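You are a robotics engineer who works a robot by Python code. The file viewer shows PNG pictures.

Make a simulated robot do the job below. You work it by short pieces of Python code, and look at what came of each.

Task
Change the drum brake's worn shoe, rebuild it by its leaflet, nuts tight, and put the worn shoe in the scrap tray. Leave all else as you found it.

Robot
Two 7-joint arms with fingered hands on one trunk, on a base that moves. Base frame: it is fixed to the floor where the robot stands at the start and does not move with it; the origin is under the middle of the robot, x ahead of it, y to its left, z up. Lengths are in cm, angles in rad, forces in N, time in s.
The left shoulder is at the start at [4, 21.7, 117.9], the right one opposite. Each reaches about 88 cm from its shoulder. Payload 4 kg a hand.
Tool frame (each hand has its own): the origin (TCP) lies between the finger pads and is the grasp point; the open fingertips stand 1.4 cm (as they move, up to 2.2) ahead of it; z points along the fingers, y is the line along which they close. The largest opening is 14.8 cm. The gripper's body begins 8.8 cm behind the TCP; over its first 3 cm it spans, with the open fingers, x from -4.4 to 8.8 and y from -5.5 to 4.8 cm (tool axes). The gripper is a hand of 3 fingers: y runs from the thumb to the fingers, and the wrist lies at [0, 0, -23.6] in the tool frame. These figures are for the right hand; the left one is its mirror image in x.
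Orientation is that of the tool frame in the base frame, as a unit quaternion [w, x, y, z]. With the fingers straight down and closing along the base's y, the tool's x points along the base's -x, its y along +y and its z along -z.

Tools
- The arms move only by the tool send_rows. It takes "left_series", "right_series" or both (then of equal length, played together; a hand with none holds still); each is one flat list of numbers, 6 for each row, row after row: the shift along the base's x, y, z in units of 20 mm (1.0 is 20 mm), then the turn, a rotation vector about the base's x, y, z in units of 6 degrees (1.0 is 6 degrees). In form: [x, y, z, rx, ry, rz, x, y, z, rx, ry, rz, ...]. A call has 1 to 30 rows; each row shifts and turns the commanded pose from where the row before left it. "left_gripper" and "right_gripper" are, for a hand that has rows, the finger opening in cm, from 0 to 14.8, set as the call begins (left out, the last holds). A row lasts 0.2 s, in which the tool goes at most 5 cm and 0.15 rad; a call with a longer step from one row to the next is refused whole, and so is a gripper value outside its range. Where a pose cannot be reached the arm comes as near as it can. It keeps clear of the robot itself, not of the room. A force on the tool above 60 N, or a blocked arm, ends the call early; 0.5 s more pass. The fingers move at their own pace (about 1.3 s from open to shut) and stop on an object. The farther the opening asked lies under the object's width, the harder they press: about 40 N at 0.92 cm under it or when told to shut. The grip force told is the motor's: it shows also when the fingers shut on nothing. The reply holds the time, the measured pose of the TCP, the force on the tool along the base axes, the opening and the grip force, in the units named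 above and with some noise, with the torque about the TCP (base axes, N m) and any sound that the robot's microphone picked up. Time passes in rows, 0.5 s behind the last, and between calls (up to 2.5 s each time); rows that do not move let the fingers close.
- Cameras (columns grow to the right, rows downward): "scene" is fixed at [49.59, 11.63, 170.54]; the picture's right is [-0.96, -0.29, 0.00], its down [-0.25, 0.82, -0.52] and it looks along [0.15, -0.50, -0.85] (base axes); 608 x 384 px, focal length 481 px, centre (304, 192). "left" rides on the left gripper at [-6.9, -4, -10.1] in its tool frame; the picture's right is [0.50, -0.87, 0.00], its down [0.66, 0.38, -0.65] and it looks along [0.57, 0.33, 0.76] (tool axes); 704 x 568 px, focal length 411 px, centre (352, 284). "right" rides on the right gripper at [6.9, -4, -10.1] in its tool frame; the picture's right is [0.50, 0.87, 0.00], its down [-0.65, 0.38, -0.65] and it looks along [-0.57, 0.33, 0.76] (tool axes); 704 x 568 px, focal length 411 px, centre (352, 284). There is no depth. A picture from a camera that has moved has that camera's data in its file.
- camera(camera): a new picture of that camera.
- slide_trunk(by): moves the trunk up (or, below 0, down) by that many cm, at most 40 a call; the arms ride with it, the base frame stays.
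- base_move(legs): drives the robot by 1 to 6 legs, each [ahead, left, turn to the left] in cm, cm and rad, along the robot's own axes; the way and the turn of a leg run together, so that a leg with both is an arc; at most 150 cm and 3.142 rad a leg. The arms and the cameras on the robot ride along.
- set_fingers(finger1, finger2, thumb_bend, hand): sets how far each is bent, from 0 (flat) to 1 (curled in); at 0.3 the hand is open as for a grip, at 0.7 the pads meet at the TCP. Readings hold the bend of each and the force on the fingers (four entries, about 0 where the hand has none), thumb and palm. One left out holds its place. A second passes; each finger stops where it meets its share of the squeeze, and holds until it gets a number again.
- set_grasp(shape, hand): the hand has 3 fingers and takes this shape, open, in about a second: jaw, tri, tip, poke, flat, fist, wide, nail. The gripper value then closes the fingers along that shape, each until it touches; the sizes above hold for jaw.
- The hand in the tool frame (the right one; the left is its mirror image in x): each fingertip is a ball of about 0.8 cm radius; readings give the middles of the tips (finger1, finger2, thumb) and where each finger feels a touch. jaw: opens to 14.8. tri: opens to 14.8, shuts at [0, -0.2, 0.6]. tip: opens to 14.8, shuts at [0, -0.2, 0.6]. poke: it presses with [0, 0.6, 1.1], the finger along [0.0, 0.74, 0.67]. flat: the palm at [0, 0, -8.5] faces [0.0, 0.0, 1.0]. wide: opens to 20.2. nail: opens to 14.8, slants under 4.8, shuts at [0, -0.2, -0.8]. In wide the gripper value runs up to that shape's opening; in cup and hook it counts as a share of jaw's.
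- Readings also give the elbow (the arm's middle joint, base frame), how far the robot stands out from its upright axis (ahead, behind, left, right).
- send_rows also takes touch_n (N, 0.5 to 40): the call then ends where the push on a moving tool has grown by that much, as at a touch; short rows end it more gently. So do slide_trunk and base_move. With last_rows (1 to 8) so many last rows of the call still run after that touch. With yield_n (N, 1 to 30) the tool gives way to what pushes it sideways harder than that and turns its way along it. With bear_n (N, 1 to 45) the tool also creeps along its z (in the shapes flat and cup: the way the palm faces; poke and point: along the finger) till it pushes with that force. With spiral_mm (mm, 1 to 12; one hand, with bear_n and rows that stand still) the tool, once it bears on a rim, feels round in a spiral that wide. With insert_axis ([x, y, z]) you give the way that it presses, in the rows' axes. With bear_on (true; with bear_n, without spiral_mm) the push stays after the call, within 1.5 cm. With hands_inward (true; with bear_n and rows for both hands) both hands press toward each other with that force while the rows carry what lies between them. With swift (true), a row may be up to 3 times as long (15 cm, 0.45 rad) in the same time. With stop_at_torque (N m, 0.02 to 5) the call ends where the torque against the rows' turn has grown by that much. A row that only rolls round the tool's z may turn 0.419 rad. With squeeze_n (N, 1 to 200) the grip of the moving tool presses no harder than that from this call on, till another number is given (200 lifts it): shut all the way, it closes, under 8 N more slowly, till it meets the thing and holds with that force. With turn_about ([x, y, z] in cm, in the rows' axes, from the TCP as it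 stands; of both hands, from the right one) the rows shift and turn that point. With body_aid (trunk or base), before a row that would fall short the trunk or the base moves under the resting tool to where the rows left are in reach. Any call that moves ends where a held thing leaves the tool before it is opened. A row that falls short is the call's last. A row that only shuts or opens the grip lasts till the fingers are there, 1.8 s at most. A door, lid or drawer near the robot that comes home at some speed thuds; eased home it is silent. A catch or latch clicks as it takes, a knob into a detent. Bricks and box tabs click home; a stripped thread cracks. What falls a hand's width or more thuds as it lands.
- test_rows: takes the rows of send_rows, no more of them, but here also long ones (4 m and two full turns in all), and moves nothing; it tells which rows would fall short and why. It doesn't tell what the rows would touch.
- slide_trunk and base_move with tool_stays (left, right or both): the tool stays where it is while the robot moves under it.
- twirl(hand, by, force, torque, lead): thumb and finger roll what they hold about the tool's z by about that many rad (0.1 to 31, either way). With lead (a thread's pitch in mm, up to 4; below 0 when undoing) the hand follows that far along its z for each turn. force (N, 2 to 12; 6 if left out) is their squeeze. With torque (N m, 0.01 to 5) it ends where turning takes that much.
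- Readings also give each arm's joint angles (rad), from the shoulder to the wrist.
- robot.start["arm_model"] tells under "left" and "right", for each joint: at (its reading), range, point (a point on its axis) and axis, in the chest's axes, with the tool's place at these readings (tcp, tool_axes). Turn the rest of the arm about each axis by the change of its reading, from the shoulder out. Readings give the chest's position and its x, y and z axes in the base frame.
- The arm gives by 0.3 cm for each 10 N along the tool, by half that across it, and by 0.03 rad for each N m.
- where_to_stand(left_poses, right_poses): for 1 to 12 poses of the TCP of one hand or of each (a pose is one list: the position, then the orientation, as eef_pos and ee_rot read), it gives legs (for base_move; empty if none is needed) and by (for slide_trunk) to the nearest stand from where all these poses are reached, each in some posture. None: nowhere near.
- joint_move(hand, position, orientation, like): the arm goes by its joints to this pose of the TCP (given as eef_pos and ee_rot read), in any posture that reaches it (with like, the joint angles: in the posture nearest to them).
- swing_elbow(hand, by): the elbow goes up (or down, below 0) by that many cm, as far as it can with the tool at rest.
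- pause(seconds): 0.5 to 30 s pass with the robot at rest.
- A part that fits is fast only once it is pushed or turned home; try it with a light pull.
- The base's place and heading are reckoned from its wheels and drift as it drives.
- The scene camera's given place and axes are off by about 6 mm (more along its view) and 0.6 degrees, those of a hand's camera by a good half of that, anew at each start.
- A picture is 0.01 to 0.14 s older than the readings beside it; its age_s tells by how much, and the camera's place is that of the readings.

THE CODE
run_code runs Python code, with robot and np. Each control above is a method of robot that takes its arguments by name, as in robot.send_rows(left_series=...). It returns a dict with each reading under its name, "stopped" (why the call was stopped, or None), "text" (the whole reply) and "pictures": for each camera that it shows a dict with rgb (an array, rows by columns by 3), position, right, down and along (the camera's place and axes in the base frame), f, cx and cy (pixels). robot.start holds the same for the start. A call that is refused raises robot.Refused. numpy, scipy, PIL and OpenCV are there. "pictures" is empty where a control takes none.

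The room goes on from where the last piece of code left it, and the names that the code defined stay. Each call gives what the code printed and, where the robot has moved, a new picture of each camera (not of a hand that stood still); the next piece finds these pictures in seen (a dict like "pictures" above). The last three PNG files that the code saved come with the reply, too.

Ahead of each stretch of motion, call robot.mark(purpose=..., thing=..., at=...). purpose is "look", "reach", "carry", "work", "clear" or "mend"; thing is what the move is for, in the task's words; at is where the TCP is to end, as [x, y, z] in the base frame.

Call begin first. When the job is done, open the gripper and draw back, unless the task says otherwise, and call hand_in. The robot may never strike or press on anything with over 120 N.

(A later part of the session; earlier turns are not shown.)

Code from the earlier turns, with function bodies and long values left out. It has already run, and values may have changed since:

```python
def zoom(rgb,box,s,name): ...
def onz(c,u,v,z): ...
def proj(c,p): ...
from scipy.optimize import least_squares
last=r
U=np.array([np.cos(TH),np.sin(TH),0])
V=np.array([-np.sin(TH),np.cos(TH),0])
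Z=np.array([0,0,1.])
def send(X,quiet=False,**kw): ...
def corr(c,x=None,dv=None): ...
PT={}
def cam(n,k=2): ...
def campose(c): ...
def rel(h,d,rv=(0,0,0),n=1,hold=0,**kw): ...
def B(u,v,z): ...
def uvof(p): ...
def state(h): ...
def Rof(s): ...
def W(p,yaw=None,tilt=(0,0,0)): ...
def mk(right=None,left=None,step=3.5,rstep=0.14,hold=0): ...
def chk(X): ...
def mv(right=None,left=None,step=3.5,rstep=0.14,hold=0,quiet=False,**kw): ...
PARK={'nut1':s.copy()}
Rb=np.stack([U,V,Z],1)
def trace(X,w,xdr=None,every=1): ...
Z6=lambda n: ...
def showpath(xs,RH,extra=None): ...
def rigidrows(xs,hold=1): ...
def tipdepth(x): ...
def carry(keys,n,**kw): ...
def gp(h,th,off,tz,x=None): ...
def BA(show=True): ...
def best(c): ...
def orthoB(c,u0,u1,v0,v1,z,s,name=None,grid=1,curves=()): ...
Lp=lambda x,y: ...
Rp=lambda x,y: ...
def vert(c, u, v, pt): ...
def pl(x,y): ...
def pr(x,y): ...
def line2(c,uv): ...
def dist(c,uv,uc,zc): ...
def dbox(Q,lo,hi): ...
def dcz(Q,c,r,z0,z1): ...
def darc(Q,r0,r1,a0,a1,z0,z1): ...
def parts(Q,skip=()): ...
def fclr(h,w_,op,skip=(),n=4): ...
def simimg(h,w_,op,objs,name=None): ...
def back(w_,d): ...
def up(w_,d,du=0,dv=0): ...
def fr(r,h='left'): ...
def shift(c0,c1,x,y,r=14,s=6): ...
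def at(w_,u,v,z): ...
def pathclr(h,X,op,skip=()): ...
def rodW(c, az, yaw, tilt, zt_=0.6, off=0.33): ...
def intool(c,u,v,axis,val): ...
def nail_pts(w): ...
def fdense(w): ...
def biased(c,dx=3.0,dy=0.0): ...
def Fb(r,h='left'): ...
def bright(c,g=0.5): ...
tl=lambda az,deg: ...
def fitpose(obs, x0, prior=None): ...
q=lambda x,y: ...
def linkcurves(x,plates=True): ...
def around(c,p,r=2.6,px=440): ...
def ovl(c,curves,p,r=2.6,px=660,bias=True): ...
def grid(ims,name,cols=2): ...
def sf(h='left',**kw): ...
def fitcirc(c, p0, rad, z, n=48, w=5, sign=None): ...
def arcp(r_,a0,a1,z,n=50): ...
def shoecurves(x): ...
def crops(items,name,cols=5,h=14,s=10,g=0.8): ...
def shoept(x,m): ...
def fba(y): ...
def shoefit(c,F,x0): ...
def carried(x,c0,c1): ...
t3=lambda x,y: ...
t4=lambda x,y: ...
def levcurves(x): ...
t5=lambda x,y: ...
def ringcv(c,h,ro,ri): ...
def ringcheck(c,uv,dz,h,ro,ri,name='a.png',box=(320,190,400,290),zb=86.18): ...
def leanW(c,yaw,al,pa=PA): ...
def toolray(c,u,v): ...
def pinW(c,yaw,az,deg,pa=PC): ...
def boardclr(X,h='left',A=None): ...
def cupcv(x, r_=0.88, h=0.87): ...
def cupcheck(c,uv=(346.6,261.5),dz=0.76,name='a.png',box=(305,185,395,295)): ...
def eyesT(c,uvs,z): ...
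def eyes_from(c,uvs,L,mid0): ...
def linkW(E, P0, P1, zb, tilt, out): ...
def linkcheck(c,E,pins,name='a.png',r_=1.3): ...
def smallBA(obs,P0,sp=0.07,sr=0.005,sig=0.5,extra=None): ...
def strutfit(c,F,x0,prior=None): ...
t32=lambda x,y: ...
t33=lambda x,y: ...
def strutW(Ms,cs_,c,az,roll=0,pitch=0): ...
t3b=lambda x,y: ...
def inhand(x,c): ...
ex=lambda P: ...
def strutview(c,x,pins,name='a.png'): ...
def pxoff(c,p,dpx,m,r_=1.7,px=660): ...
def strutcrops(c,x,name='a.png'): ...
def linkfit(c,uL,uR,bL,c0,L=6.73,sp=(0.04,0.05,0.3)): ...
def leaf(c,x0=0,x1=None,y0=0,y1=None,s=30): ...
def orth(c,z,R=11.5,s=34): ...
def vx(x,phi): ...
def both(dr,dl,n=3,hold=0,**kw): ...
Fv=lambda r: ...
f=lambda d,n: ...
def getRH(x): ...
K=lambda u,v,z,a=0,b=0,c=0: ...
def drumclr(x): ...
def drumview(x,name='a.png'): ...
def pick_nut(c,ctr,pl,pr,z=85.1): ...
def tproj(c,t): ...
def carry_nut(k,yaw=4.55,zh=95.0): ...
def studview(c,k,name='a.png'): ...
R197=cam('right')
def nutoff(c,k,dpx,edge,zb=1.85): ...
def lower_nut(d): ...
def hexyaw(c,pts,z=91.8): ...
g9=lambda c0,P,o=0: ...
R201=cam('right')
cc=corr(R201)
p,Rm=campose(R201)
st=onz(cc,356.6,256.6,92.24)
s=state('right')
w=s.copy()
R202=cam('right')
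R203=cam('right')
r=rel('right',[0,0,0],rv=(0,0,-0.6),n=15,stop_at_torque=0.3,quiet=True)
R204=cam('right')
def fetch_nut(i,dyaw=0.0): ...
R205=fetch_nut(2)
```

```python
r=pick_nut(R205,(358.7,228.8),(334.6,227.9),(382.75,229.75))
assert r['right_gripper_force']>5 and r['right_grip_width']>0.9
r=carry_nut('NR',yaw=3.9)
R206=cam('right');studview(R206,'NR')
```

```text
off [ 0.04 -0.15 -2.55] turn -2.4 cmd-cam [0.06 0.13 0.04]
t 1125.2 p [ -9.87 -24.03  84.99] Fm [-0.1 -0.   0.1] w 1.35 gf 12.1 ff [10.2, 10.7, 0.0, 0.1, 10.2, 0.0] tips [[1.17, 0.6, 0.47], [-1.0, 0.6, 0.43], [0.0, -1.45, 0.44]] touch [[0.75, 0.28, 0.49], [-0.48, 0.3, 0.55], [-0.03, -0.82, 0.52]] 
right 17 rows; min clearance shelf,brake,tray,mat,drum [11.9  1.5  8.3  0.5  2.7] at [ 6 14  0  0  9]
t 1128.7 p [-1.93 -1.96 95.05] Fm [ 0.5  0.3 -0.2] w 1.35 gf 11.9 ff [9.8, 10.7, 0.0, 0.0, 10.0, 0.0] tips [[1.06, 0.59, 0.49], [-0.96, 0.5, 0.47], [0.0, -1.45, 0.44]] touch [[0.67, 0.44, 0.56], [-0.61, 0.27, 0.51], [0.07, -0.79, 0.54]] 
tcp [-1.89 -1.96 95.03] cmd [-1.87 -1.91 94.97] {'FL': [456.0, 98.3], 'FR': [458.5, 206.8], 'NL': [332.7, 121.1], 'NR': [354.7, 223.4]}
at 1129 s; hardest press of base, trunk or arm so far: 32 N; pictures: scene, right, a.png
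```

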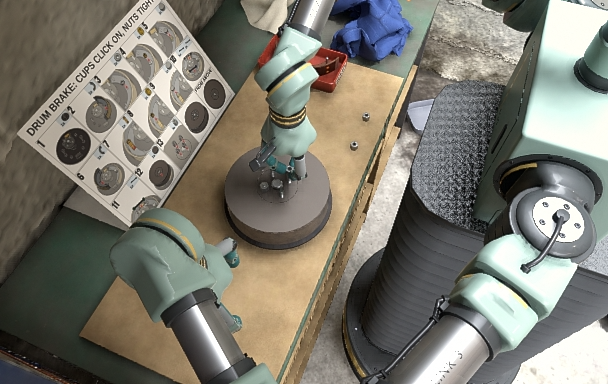

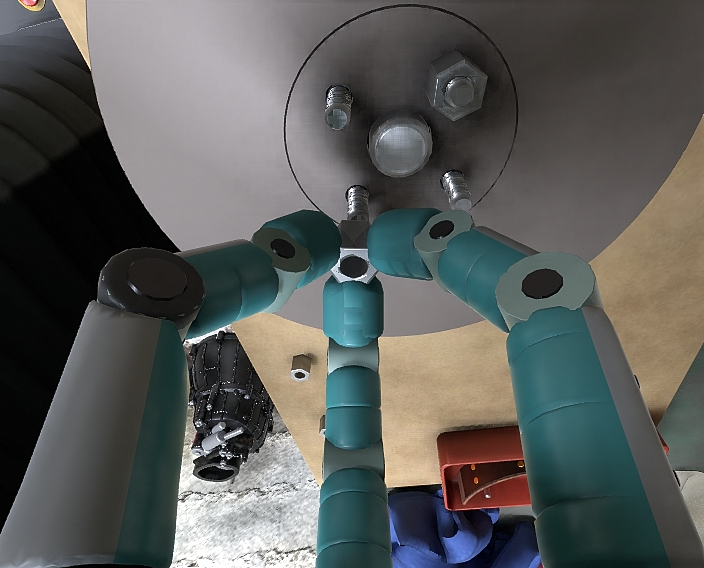

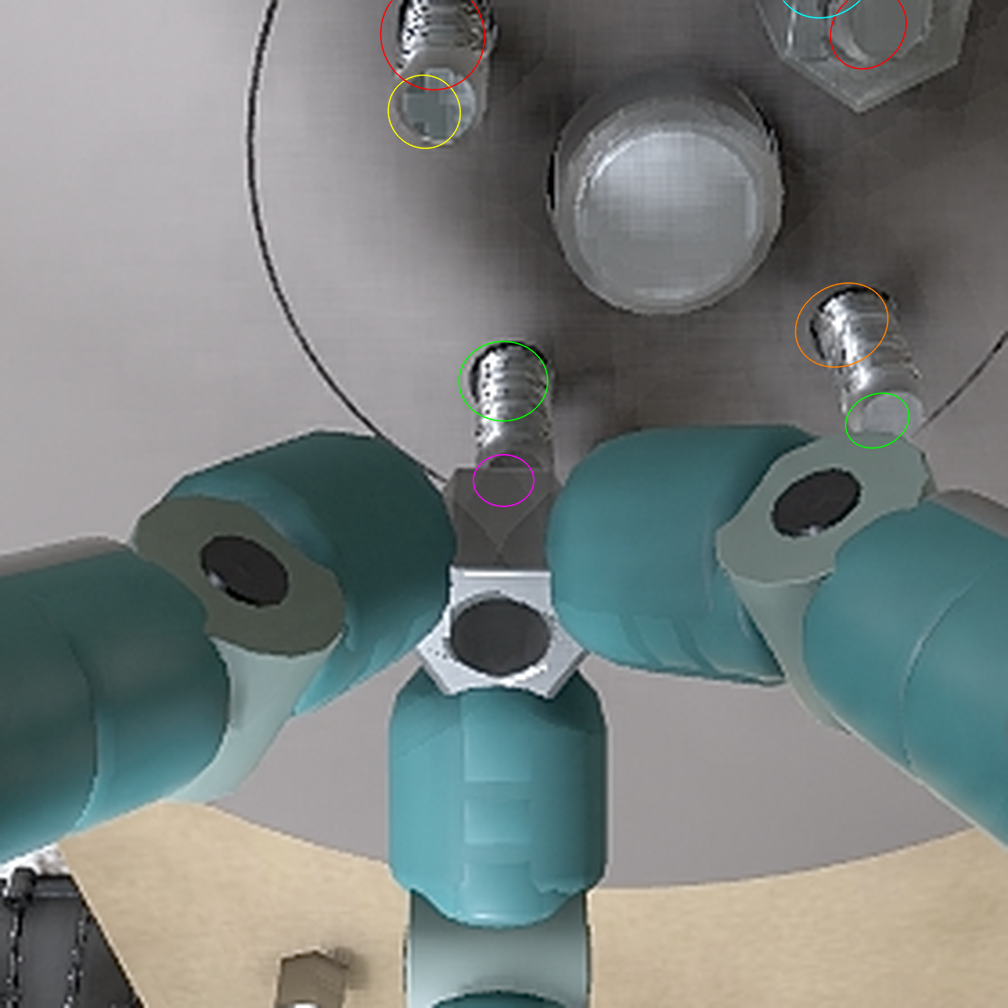

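```python
d=nutoff(R206,'NR',(3.1,-1.2),(354.3,220),zb=1.85)
assert np.linalg.norm(d)<0.3
r=lower_nut(d)
R207=cam('right');zoom(bright(R207,0.6)['rgb'],(250,160,460,370),4,'a.png')
```

```text
nut in tool [ 0.06 -0.03  1.85] offset uv [0.14 0.04 0.  ]
t 1130.5 p [-1.76 -1.8  93.88] Fm [0.1 0.7 2.3] w 1.35 gf 12.3 ff [10.4, 10.8, 0.0, 0.0, 11.0, 0.0] tips [[1.24, 0.67, 0.49], [-0.96, 0.5, 0.47], [0.0, -1.45, 0.44]] touch [[0.71, 0.4, 0.49], [-0.49, 0.36, 0.48], [-0.03, -0.8, 0.42]] stopped in row 7 (right hand): the force on the tool changed by as much as was asked; the commanded pose now lies on the row's line, as far along as the tool got
at 1131 s; hardest press of base, trunk or arm so far: 32 N; pictures: scene, right, a.png
```

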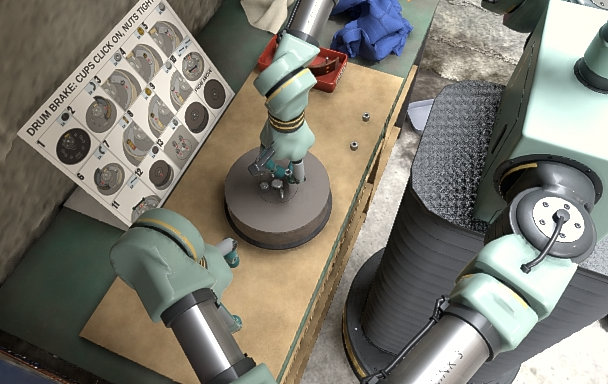

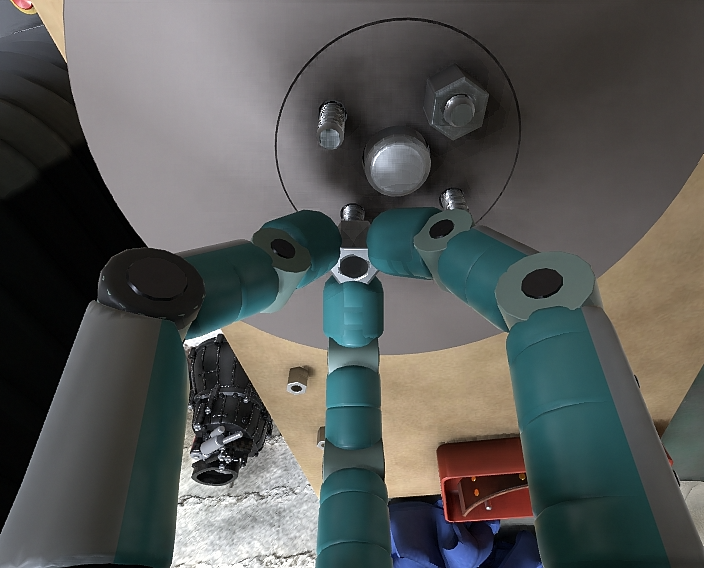

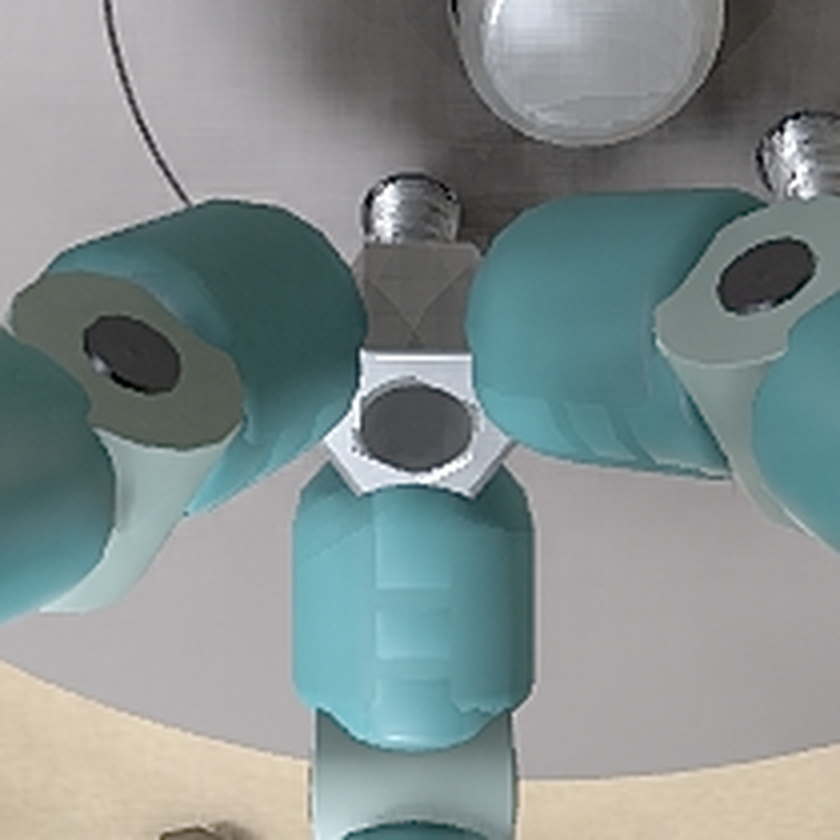

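```python
studview(R207,'NR')
crops([('NL',R207,(330,139)),('FL',R207,(458,117))],'b.png',cols=2,h=24,s=10,g=0.6)
```

```text
tcp [-1.79 -1.67 93.83] cmd [-1.78 -1.82 93.87] {'FL': [461.0, 123.8], 'FR': [463.0, 233.5], 'NL': [330.1, 147.1], 'NR': [353.8, 250.3]}
at 1131 s; hardest press of base, trunk or arm so far: 32 N; pictures: scene, a.png, b.png
```

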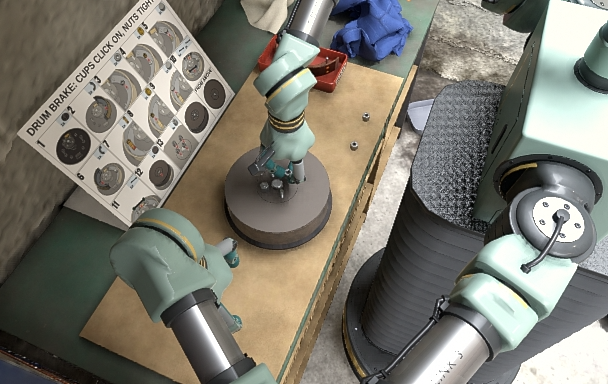

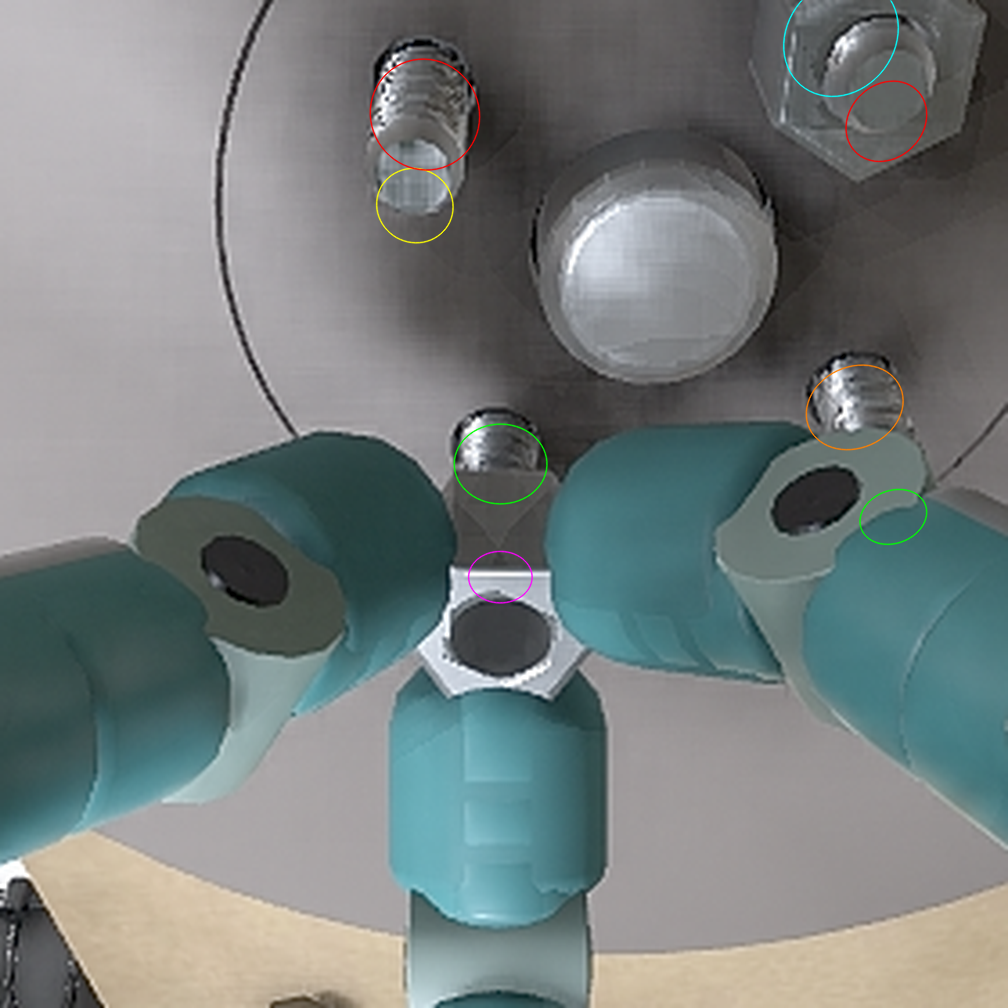

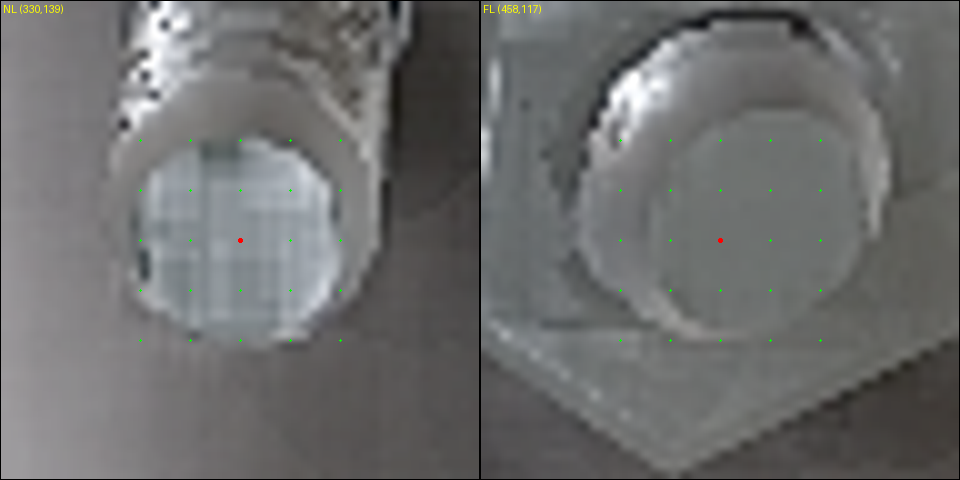

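```python
def nutoff2(c,k,obs,edge,zb=1.85,xs=None):
    cc=corr(c);p,Rm=campose(c)
    def f(d):
        c2=dict(cc,position=cc['position']+d);e=[]
        for j,uv in obs.items(): e+=list((proj(c2,PT['s'+j])-uv)/0.8)
        if xs is not None: e.append((proj(c2,np.r_[PT['s'+k][:2],90.8])[0]-xs)/0.4)
        return np.r_[e,d/0.1]
    so=least_squares(f,np.zeros(3));d=so.x
    nb=onz(cc,*edge,p[2]-zb)+Rm@np.array([-0.866,0.5,0])*0.75+d
    o=PT['s'+k]-nb;print('cam shift',(Rb.T@d).round(2),so.fun.round(1),'nut bottom',uvof(nb).round(2),'offset uv',(Rb.T@o).round(2));o[2]=0;return o
d=nutoff2(R207,'NR',{'NL':(329.8,139.3),'FL':(461.8,115.2)},(354.7,220.7),xs=353)
d0=nutoff2(R206,'NR',{'NL':(336.4,119.7),'FR':(461.1,205.6)},(354.3,220),xs=357.8)
d1=nutoff2(R197,'FL',{'NL':(261,181.3),'FR':(316.4,291.5)},(357.4,223),xs=358.1)
```

```text
cam shift [-0.02 -0.21  0.03] [-0.8  0.1 -0.5  0.3  0.9 -0.4 -2.1  0.3] nut bottom [-1.79 -1.83 92.01] offset uv [-0.05 -0.04  0.23]
cam shift [-0.11  0.    0.05] [ 0.1  0.1  0.5 -0.  -0.5 -1.1  0.1  0.5] nut bottom [-1.98 -1.89 93.23] offset uv [ 0.14  0.02 -0.98]
cam shift [-0.12 -0.04  0.02] [-0.8  0.1  1.4 -0.1 -0.4 -1.3 -0.2  0.2] nut bottom [ 1.88  1.59 93.15] offset uv [-0.02  0.12 -0.91]
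at 1131 s; hardest press of base, trunk or arm so far: 32 N; pictures: none, as the robot has not moved
```

```python
X={'right':np.r_[[np.r_[(d*1.2+[0,0,-0.05])/2,0,0,0]],np.tile([0,0,-0.22/2,0,0,0],(7,1))]}
r=send(X,quiet=True,touch_n=4);fr(r,'right')
R208=cam('right');zoom(bright(R208,0.6)['rgb'],(280,200,430,320),6,'a.png')
```

```text
t 1132.5 p [-1.74 -1.88 92.39] Fm [-0.4 -1.3  2.9] w 1.38 gf 12.4 ff [9.8, 11.4, 0.1, 0.0, 10.6, 0.1] tips [[1.24, 0.67, 0.49], [-0.96, 0.5, 0.47], [0.0, -1.33, 0.51]] touch [[0.71, 0.4, 0.52], [-0.6, 0.28, 0.53], [0.07, -0.89, 0.45]]
at 1132 s; hardest press of base, trunk or arm so far: 32 N; pictures: scene, right, a.png
```

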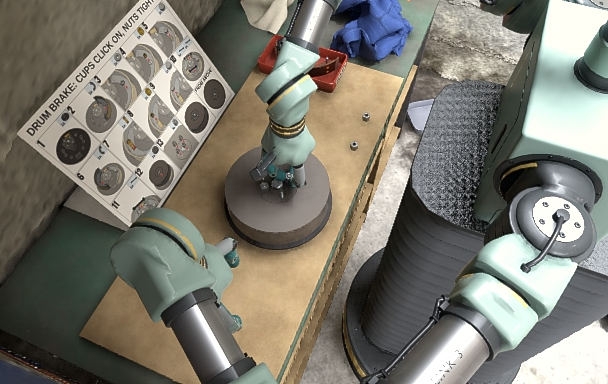

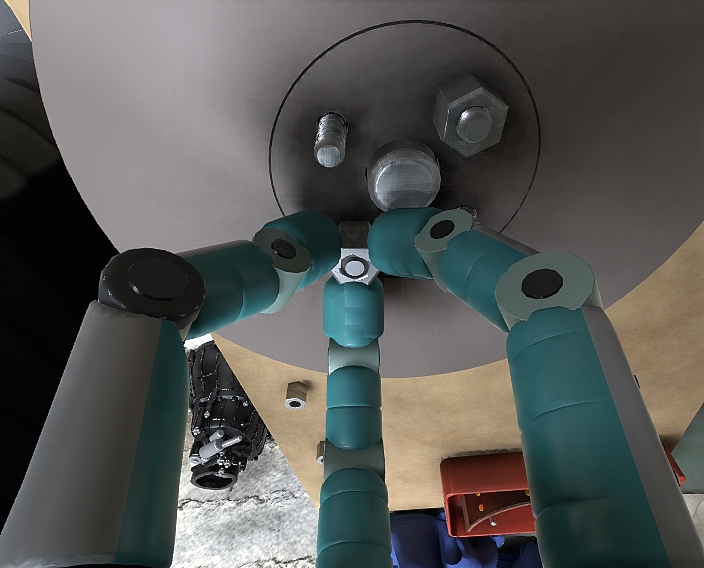

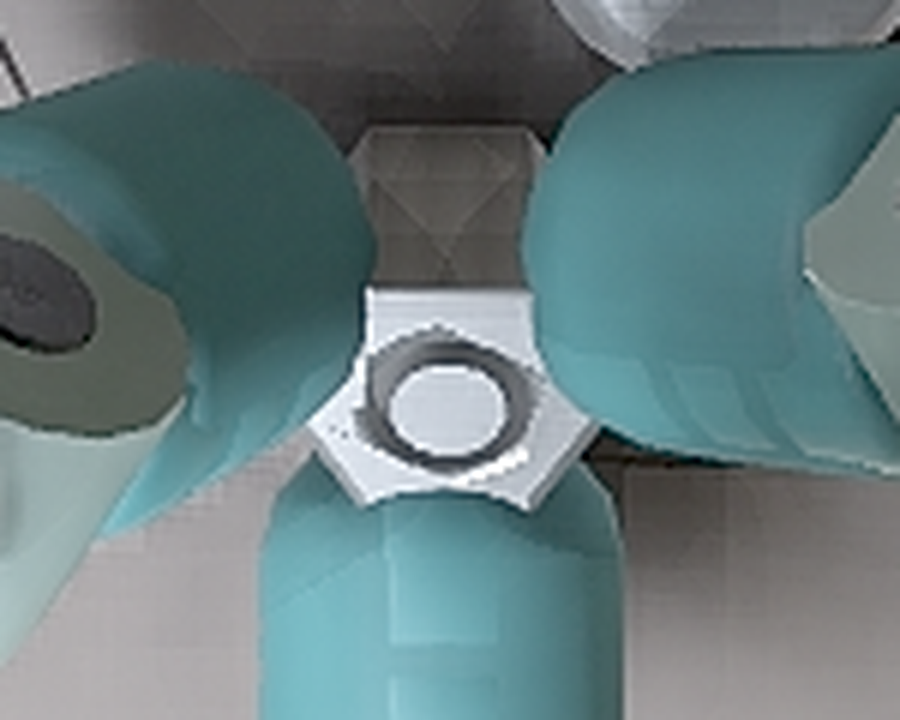

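```python
def roll(ang,per=0.36,hold=0,pre=0,**kw):
    # turn about the tool's own z; ang>0 tightens
    s=state('right');zt=Rof(s)[:,2];n=max(1,int(np.ceil(abs(ang)/per)))
    if n>=4: n+=1
    w=np.ones(n)
    if n>=5: w[0]=w[-1]=0.5
    X=np.c_[np.zeros((n,3)),np.outer(w/w.sum()*ang/np.radians(6),zt)]
    X={'right':np.r_[Z6(pre),X,Z6(hold)]};t=chk(X);assert t.startswith('every'),t
    r=send(X,quiet=True,**kw);fr(r,'right');print('   yaw %.2f'%state('right')[3],'Tz',r['right_wrist_torque'][2]);return r
s=state('right');print(s,uvof(s[:3]));Y0=s[3]
robot.mark(purpose='work',thing='drum nut',at=[float(s[0]),float(s[1]),92.3])
r=roll(4*np.pi/3,stop_at_torque=0.2)
R209=cam('right');zoom(bright(R209,0.6)['rgb'],(280,200,430,320),6,'a.png')
```

```text
[ 66.64 -38.14  92.29   3.89   0.     0.     0.  ] [-1.83 -1.89 92.29]
t 1135.6 p [-1.83 -1.9  92.29] Fm [2.1 1.9 0.8] w 1.37 gf 11.7 ff [10.6, 12.0, 0.0, 0.0, 9.4, 0.0] tips [[1.12, 0.67, 0.48], [-0.99, 0.54, 0.6], [0.0, -1.33, 0.51]] touch [[0.67, 0.4, 0.55], [-0.63, 0.24, 0.62], [-0.1, -0.84, 0.55]] 
   yaw -0.29 Tz 0.0
at 1136 s; hardest press of base, trunk or arm so far: 32 N; pictures: scene, right, a.png
```

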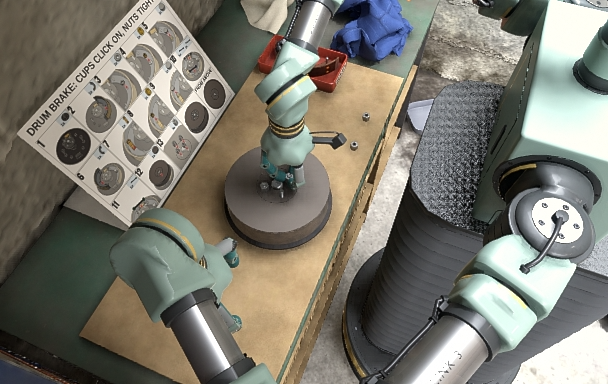

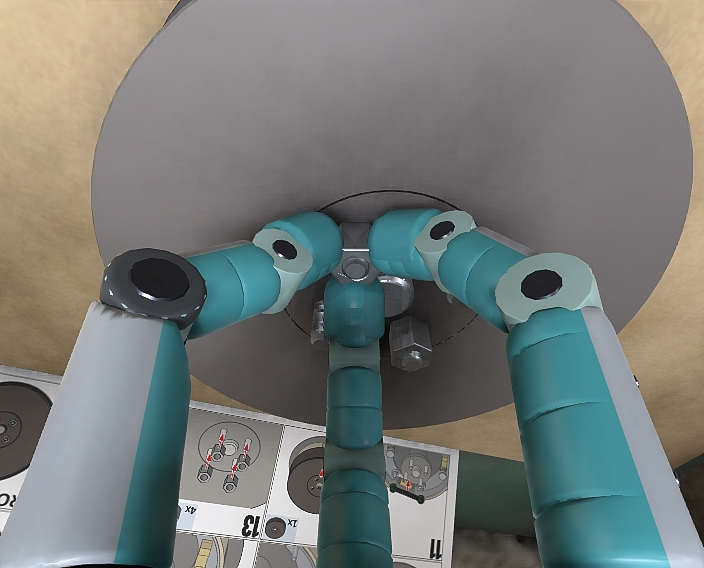

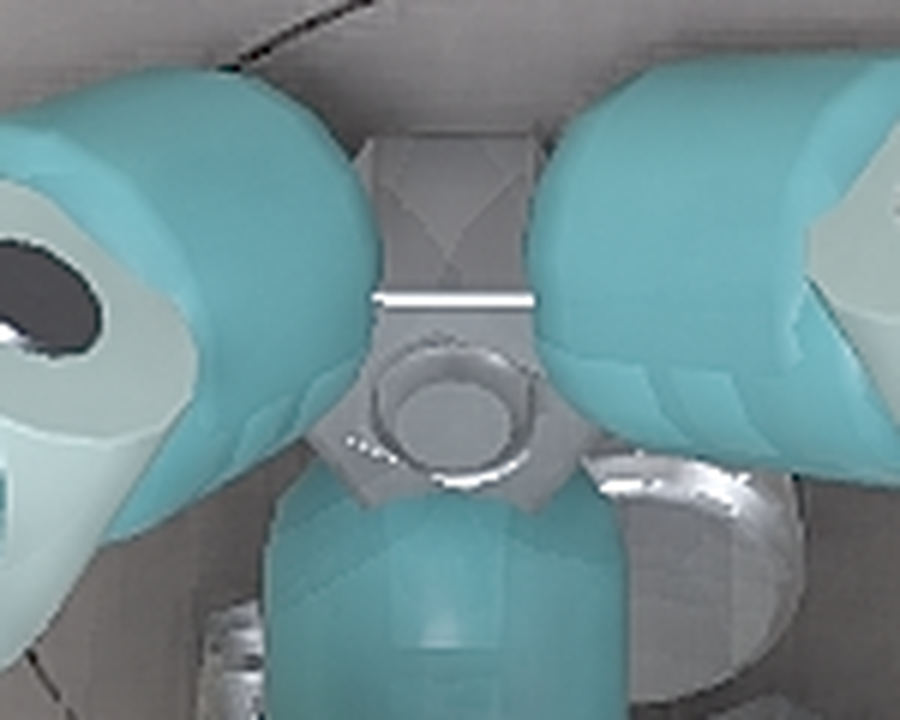

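```python
def stroke(z,ang,back=5*np.pi/3,dxy=(0,0),sq=12,tq=0.2):
    s=state('right');d=U*dxy[0]+V*dxy[1]+Z*(z-s[2])
    r=send({'right':np.r_[Z6(1),[np.r_[d/2,0,0,0]]]},quiet=True,right_gripper=1.9,squeeze_n=200)
    r=roll(-back,per=0.4)
    r=rel('right',[0,0,0],n=1,right_gripper=0,squeeze_n=sq,quiet=True)
    if r['right_gripper_force']<5: r=rel('right',[0,0,0],n=2,quiet=True)
    fr(r,'right')
    return roll(ang,stop_at_torque=tq)
r=stroke(92.45,5*np.pi/3,dxy=(0.03,0.03))
R210=cam('right')
if not r['stopped']:
    r=stroke(92.36,5*np.pi/3)
R211=cam('right')
crops([('2',R210,(355,262)),('3',R211,(355,262))],'a.png',cols=2,h=55,s=6,g=0.6)
```

```text
t 1140.3 p [-1.74 -1.95 92.48] Fm [-0.7 -1.1  0.8] w 1.71 gf 0.1 ff [0.7, 1.4, 0.0, 0.0, 1.9, 0.1] tips [[1.4, 0.92, 0.51], [-1.26, 0.77, 0.49], [0.0, -1.51, 0.44]] touch [[0.91, 0.42, 0.38], [-0.57, 0.61, 0.45], [-0.07, -0.84, 0.56]] 
   yaw 4.95 Tz 0.02
t 1141.4 p [-1.73 -1.92 92.43] Fm [-0.2 -0.8  0.4] w 1.61 gf 10.6 ff [5.9, 7.0, 0.0, 0.0, 6.6, 0.1] tips [[1.14, 0.66, 0.54], [-1.09, 0.63, 0.57], [-0.02, -1.33, 0.47]] touch [[0.79, 0.26, 0.58], [-0.61, 0.5, 0.52], [-0.13, -0.79, 0.46]] 
t 1145.2 p [-1.7  -1.74 92.23] Fm [ 2.  -0.9 -0.3] w 1.6 gf 12.5 ff [7.2, 9.6, 0.0, 0.0, 9.4, 0.0] tips [[1.1, 0.75, 0.4], [-1.16, 0.54, 0.44], [-0.01, -1.3, 0.45]] touch [[0.7, 0.44, 0.43], [-0.78, 0.33, 0.53], [-0.09, -0.83, 0.43]] 
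   yaw -0.29 Tz -0.03
t 1149.5 p [-1.75 -1.74 92.34] Fm [-1.8 -1.   0.9] w 1.94 gf 0.1 ff [1.8, 1.8, 0.0, 0.0, 2.7, 0.0] tips [[1.17, 0.81, 0.44], [-1.33, 0.55, 0.51], [-0.04, -1.44, 0.45]] touch [[0.79, 0.28, 0.48], [-0.67, 0.47, 0.47], [-0.21, -0.86, 0.38]] 
   yaw 4.95 Tz -0.02
t 1150.2 p [-1.7  -1.69 92.33] Fm [-0.7 -0.5  0.4] w 1.9 gf 12.4 ff [8.6, 8.7, 0.0, 0.1, 7.7, 0.0] tips [[1.07, 0.64, 0.41], [-1.07, 0.55, 0.34], [-0.03, -1.4, 0.43]] touch [[0.69, 0.31, 0.37], [-0.6, 0.39, 0.42], [-0.06, -0.93, 0.44]] 
t 1154.0 p [-1.87 -1.59 92.33] Fm [0.  1.7 0.6] w 1.75 gf 11.9 ff [7.9, 8.6, 0.0, 0.0, 7.4, 0.0] tips [[1.08, 0.7, 0.33], [-1.24, 0.54, 0.37], [-0.03, -1.4, 0.43]] touch [[0.72, 0.36, 0.43], [-0.69, 0.38, 0.42], [-0.09, -0.76, 0.38]] 
   yaw -0.29 Tz 0.0
at 1154 s; hardest press of base, trunk or arm so far: 32 N; pictures: scene, right, a.png
```

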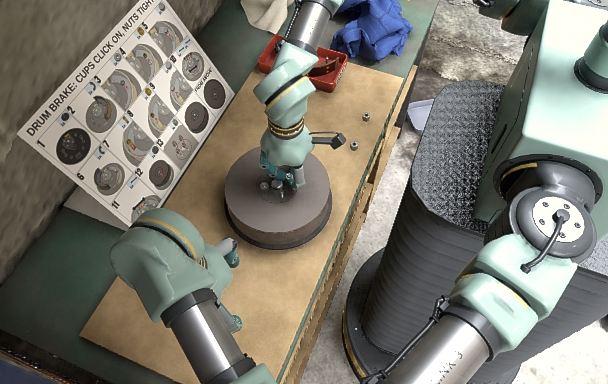

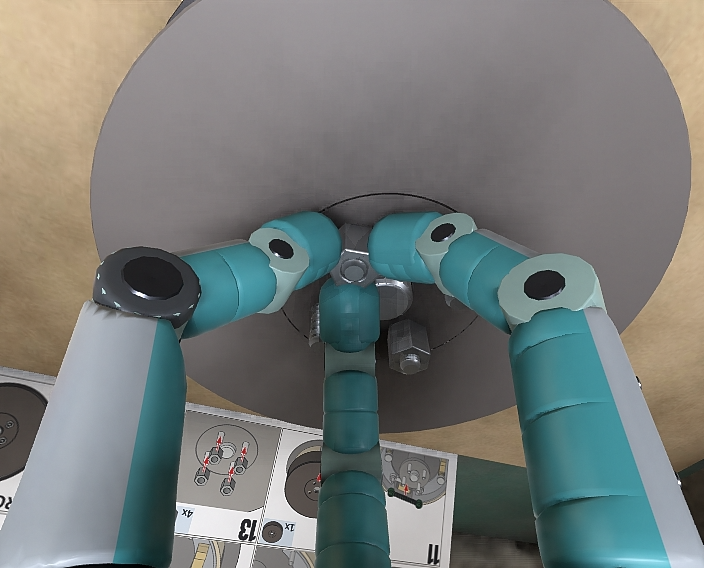

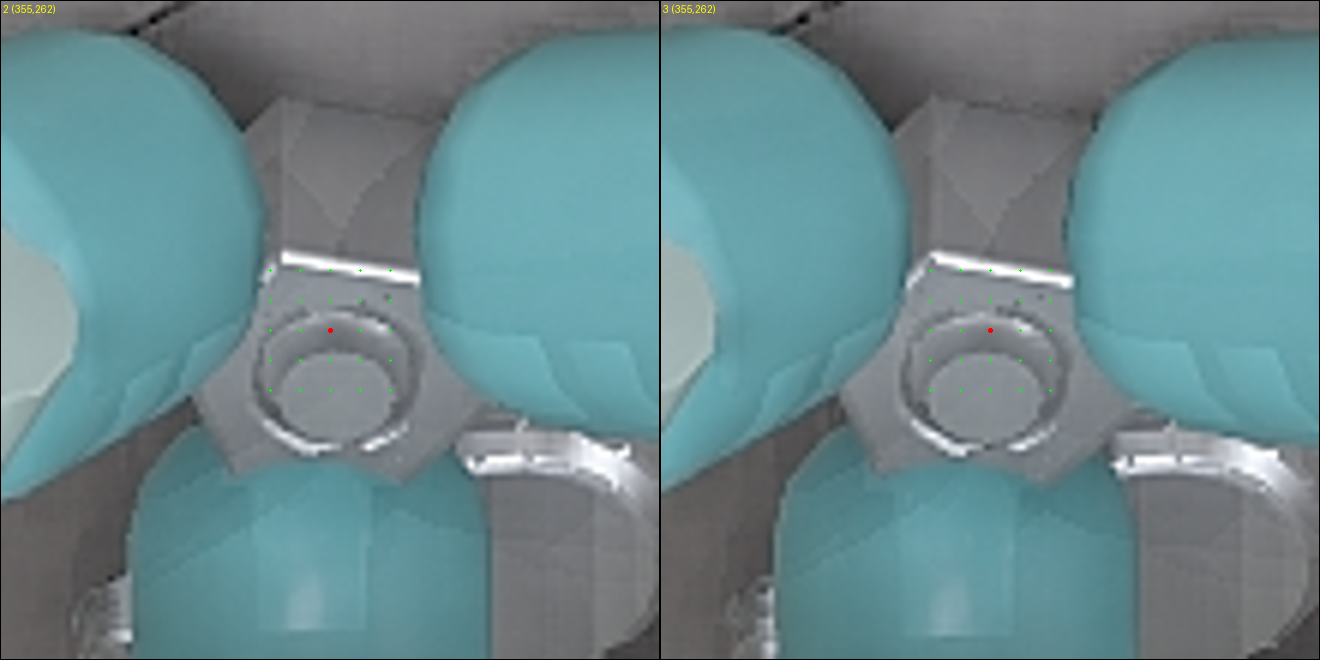

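```python
def regrip(z,back=5*np.pi/3,sq=12,xy=None):
    s=state('right');op=max(2.4,last['right_grip_width']+0.8)
    d=Z*(93.1-s[2])
    if xy is not None: d[:2]=xy-s[:2]
    r=send({'right':np.r_[Z6(1),np.tile(np.r_[d/4,0,0,0],(2,1))]},quiet=True,right_gripper=float(op),squeeze_n=200);fr(r,'right')
    assert max(r['right_finger forces'])<1.0
    r=roll(-back,per=0.4)
    s=state('right')
    r=send({'right':np.tile(np.r_[0,0,(z-s[2])/4,0,0,0],(2,1))},quiet=True);fr(r,'right')
    c=cam('right')
    r=rel('right',[0,0,0],n=1,right_gripper=0,squeeze_n=sq,quiet=True)
    if r['right_gripper_force']<5: r=rel('right',[0,0,0],n=2,quiet=True)
    fr(r,'right');return c
R212=regrip(92.35,back=5*np.pi/3-0.22,xy=B(-1.82,-1.85,0)[:2])
r=roll(5*np.pi/3,stop_at_torque=0.2)
R213=cam('right')
crops([('regrip',R212,(355,262)),('after',R213,(355,262))],'a.png',cols=2,h=55,s=6,g=0.6)
```

```text
t 1155.7 p [-1.8  -1.83 93.09] Fm [ 0.5  0.3 -0.6] w 2.53 gf 0.2 ff [0.0, 0.0, 0.1, 0.1, 0.0, 0.0] tips [[1.72, 1.01, 0.57], [-1.81, 0.91, 0.58], [0.04, -1.94, 0.6]] touch None 
t 1159.0 p [-1.86 -1.87 93.22] Fm [-0.7  0.   0.1] w 2.5 gf 0.1 ff [0.0, 0.1, 0.0, 0.0, 0.1, 0.0] tips [[1.72, 1.01, 0.57], [-1.81, 0.91, 0.58], [0.04, -1.94, 0.6]] touch None 
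   yaw 4.73 Tz -0.02
t 1160.1 p [-1.76 -1.72 92.47] Fm [0.5 0.5 2.8] w 2.51 gf 0.0 ff [1.7, 0.0, 0.1, 0.0, 0.0, 0.1] tips [[1.72, 1.01, 0.57], [-1.81, 0.91, 0.58], [0.04, -1.94, 0.6]] touch [[1.33, 1.29, 1.4], None, None] 
t 1161.5 p [-1.78 -1.8  92.38] Fm [-0.1  0.3  1.4] w 1.1 gf 8.2 ff [7.6, 8.6, 0.0, 0.0, 8.6, 0.1] tips [[1.21, 0.68, 0.66], [-1.04, 0.71, 0.6], [-0.04, -1.29, 0.64]] touch [[0.72, 0.34, 0.62], [-0.71, 0.45, 0.57], [-0.02, -0.72, 0.62]] 
t 1165.4 p [-1.77 -1.9  92.24] Fm [ 0.6  0.4 -0.1] w 1.03 gf 8.1 ff [7.9, 9.6, 0.0, 0.0, 8.9, 0.0] tips [[1.07, 0.67, 0.49], [-1.08, 0.62, 0.68], [-0.04, -1.29, 0.64]] touch [[0.62, 0.35, 0.46], [-0.66, 0.39, 0.52], [0.01, -0.7, 0.61]] 
   yaw -0.51 Tz 0.02
at 1165 s; hardest press of base, trunk or arm so far: 32 N; pictures: scene, right, a.png
```

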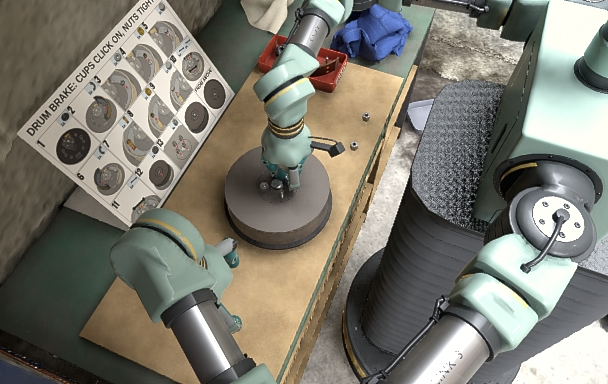

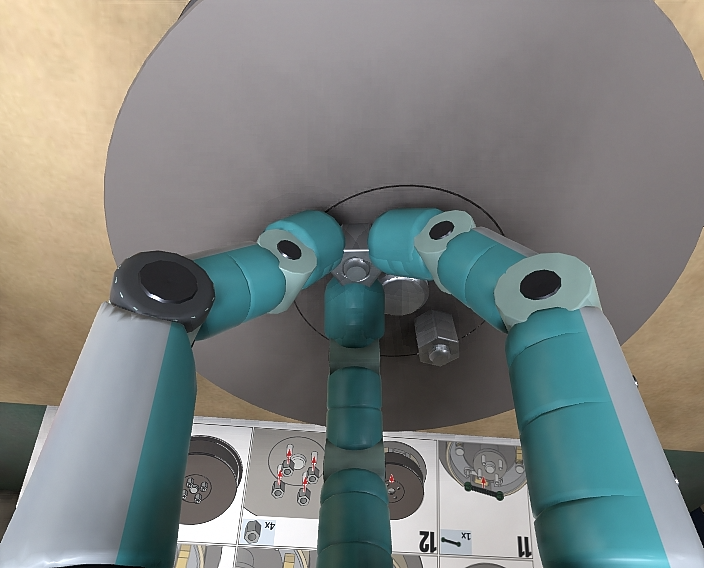

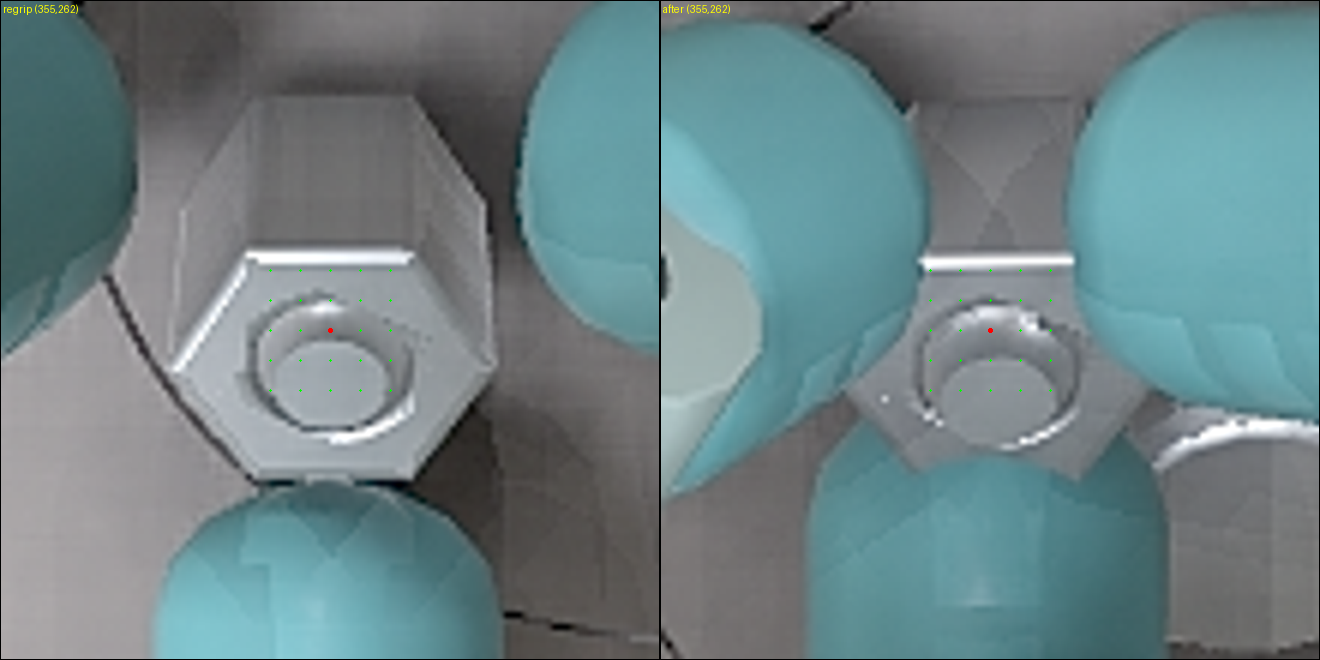

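```python
R214=regrip(92.3,back=5*np.pi/3)
r=roll(5*np.pi/3,per=0.24,stop_at_torque=0.13)
R215=cam('right')
crops([('regrip',R214,(355,262)),('after',R215,(355,262))],'a.png',cols=2,h=55,s=6,g=0.6)
```

```text
t 1167.4 p [-1.81 -1.77 92.9 ] Fm [ 0.1 -0.1 -1.1] w 2.35 gf 0.1 ff [0.0, 0.0, 0.1, 0.0, 0.1, 0.0] tips [[1.72, 1.03, 0.6], [-1.8, 1.03, 0.56], [-0.02, -1.98, 0.56]] touch None 
t 1170.9 p [-1.83 -1.79 93.13] Fm [0.5 0.  0.3] w 2.31 gf 0.1 ff [0.1, 0.0, 0.0, 0.0, 0.0, 0.0] tips [[1.72, 1.03, 0.6], [-1.72, 0.95, 0.61], [-0.02, -1.98, 0.56]] touch None 
   yaw 4.73 Tz -0.06
t 1171.6 p [-1.67 -1.85 92.43] Fm [1.6 0.1 1. ] w 2.32 gf 0.1 ff [1.7, 0.0, 0.0, 0.1, 0.1, 0.0] tips [[1.72, 1.03, 0.6], [-1.72, 0.95, 0.61], [-0.02, -1.98, 0.56]] touch [[1.31, 1.32, 1.55], None, None] 
t 1173.7 p [-1.83 -1.79 92.38] Fm [ 0.2 -0.2  0.4] w 1.14 gf 12.1 ff [9.5, 10.8, 0.1, 0.0, 9.8, 0.0] tips [[1.12, 0.58, 0.46], [-1.09, 0.6, 0.41], [0.0, -1.17, 0.46]] touch [[0.72, 0.48, 0.61], [-0.72, 0.4, 0.53], [0.05, -0.64, 0.44]] 
t 1178.8 p [-1.77 -1.81 92.22] Fm [0.4 1.9 0.5] w 1.1 gf 12.2 ff [11.1, 10.8, 0.1, 0.0, 9.2, 0.0] tips [[1.12, 0.58, 0.46], [-1.04, 0.51, 0.63], [0.0, -1.17, 0.46]] touch [[0.7, 0.41, 0.51], [-0.71, 0.37, 0.59], [0.04, -0.77, 0.51]] 
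   yaw -0.51 Tz 0.02
at 1179 s; hardest press of base, trunk or arm so far: 32 N; pictures: scene, a.png
```

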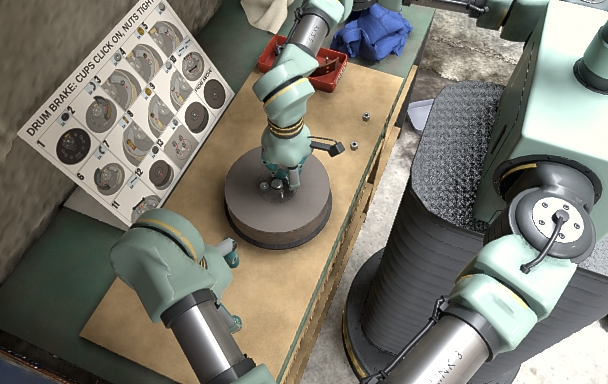

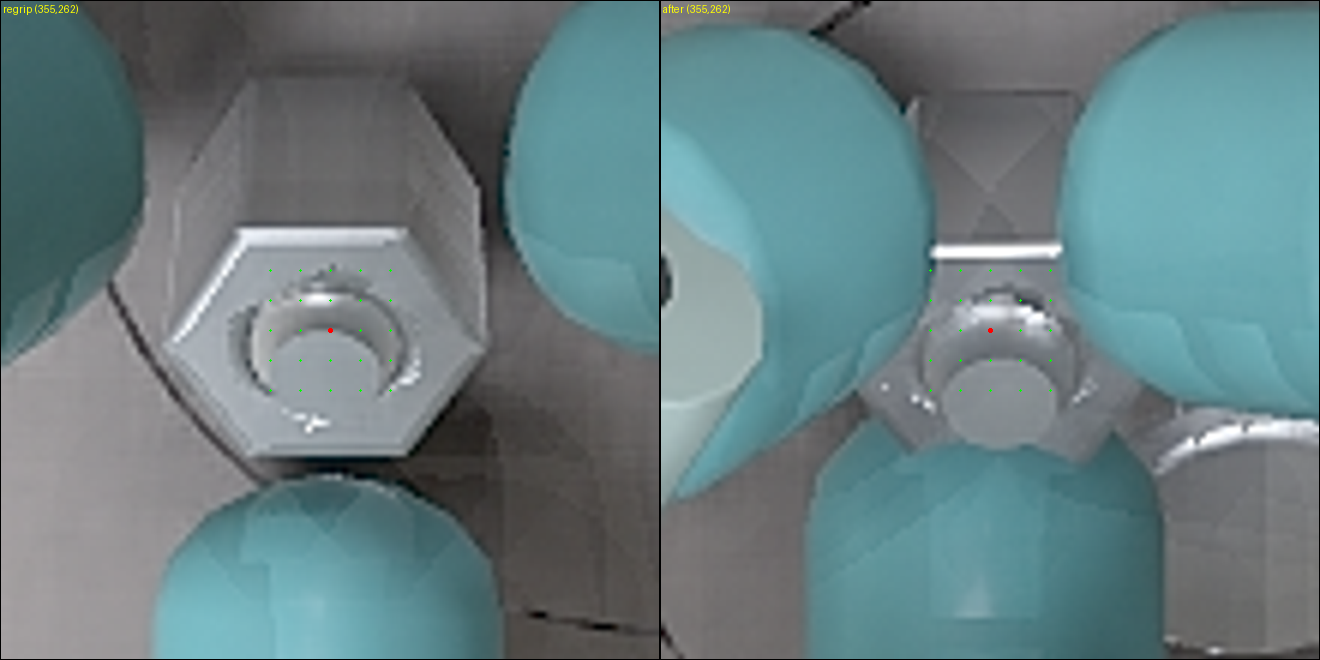

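```python
def snug(maxang):
    r=roll(maxang,per=0.12,stop_at_torque=0.12)
    if not r['stopped']: return r
    T=r['right_wrist_torque'][2]
    if T<0.28: r=roll(min(0.5,state('right')[3]+0.85),per=0.04,stop_at_torque=round(max(0.05,0.31-T),2))
    return r
R216=regrip(92.22,back=np.pi,sq=22)
r=snug(3.2)
R217=cam('right')
crops([('regrip',R216,(355,262)),('after',R217,(355,262))],'a.png',cols=2,h=55,s=6,g=0.6)
```

```text
t 1181.5 p [-1.67 -1.8  93.21] Fm [ 0.7  0.8 -0.5] w 2.43 gf 0.1 ff [0.0, 0.0, 0.2, 0.1, 0.0, 0.0] tips [[1.68, 0.97, 0.58], [-1.75, 1.01, 0.63], [0.02, -2.03, 0.6]] touch None 
t 1183.9 p [-1.86 -1.78 93.19] Fm [ 1.1 -0.8 -0.1] w 2.43 gf 0.1 ff [0.1, 0.0, 0.0, 0.0, 0.1, 0.0] tips [[1.68, 0.97, 0.58], [-1.75, 1.01, 0.63], [0.02, -2.03, 0.6]] touch None 
   yaw 2.63 Tz 0.03
t 1184.7 p [-1.88 -1.78 92.46] Fm [0.7 1.5 5. ] w 2.44 gf 0.0 ff [0.0, 0.0, 0.0, 0.0, 4.5, 0.0] tips [[1.68, 0.97, 0.58], [-1.75, 1.01, 0.63], [-0.03, -1.89, 0.46]] touch [None, None, [0.33, -2.08, 1.43]] 
t 1185.9 p [-1.67 -1.82 92.22] Fm [0.6 0.9 3.5] w 1.17 gf 18.6 ff [18.2, 17.6, 0.0, 0.0, 19.4, 0.1] tips [[1.12, 0.59, 0.65], [-1.14, 0.56, 0.47], [0.04, -1.35, 0.5]] touch [[0.61, 0.43, 0.64], [-0.66, 0.4, 0.53], [-0.02, -0.84, 0.47]] 
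t 1192.2 p [-1.77 -1.78 92.23] Fm [1.1 3.6 0.3] w 1.21 gf 21.9 ff [20.4, 21.5, 0.0, 0.0, 19.2, 0.1] tips [[1.09, 0.6, 0.55], [-1.14, 0.56, 0.47], [0.01, -1.12, 0.56]] touch [[0.67, 0.37, 0.55], [-0.67, 0.37, 0.59], [0.02, -0.83, 0.53]] 
   yaw -0.57 Tz 0.05
at 1192 s; hardest press of base, trunk or arm so far: 32 N; pictures: scene, right, a.png
```

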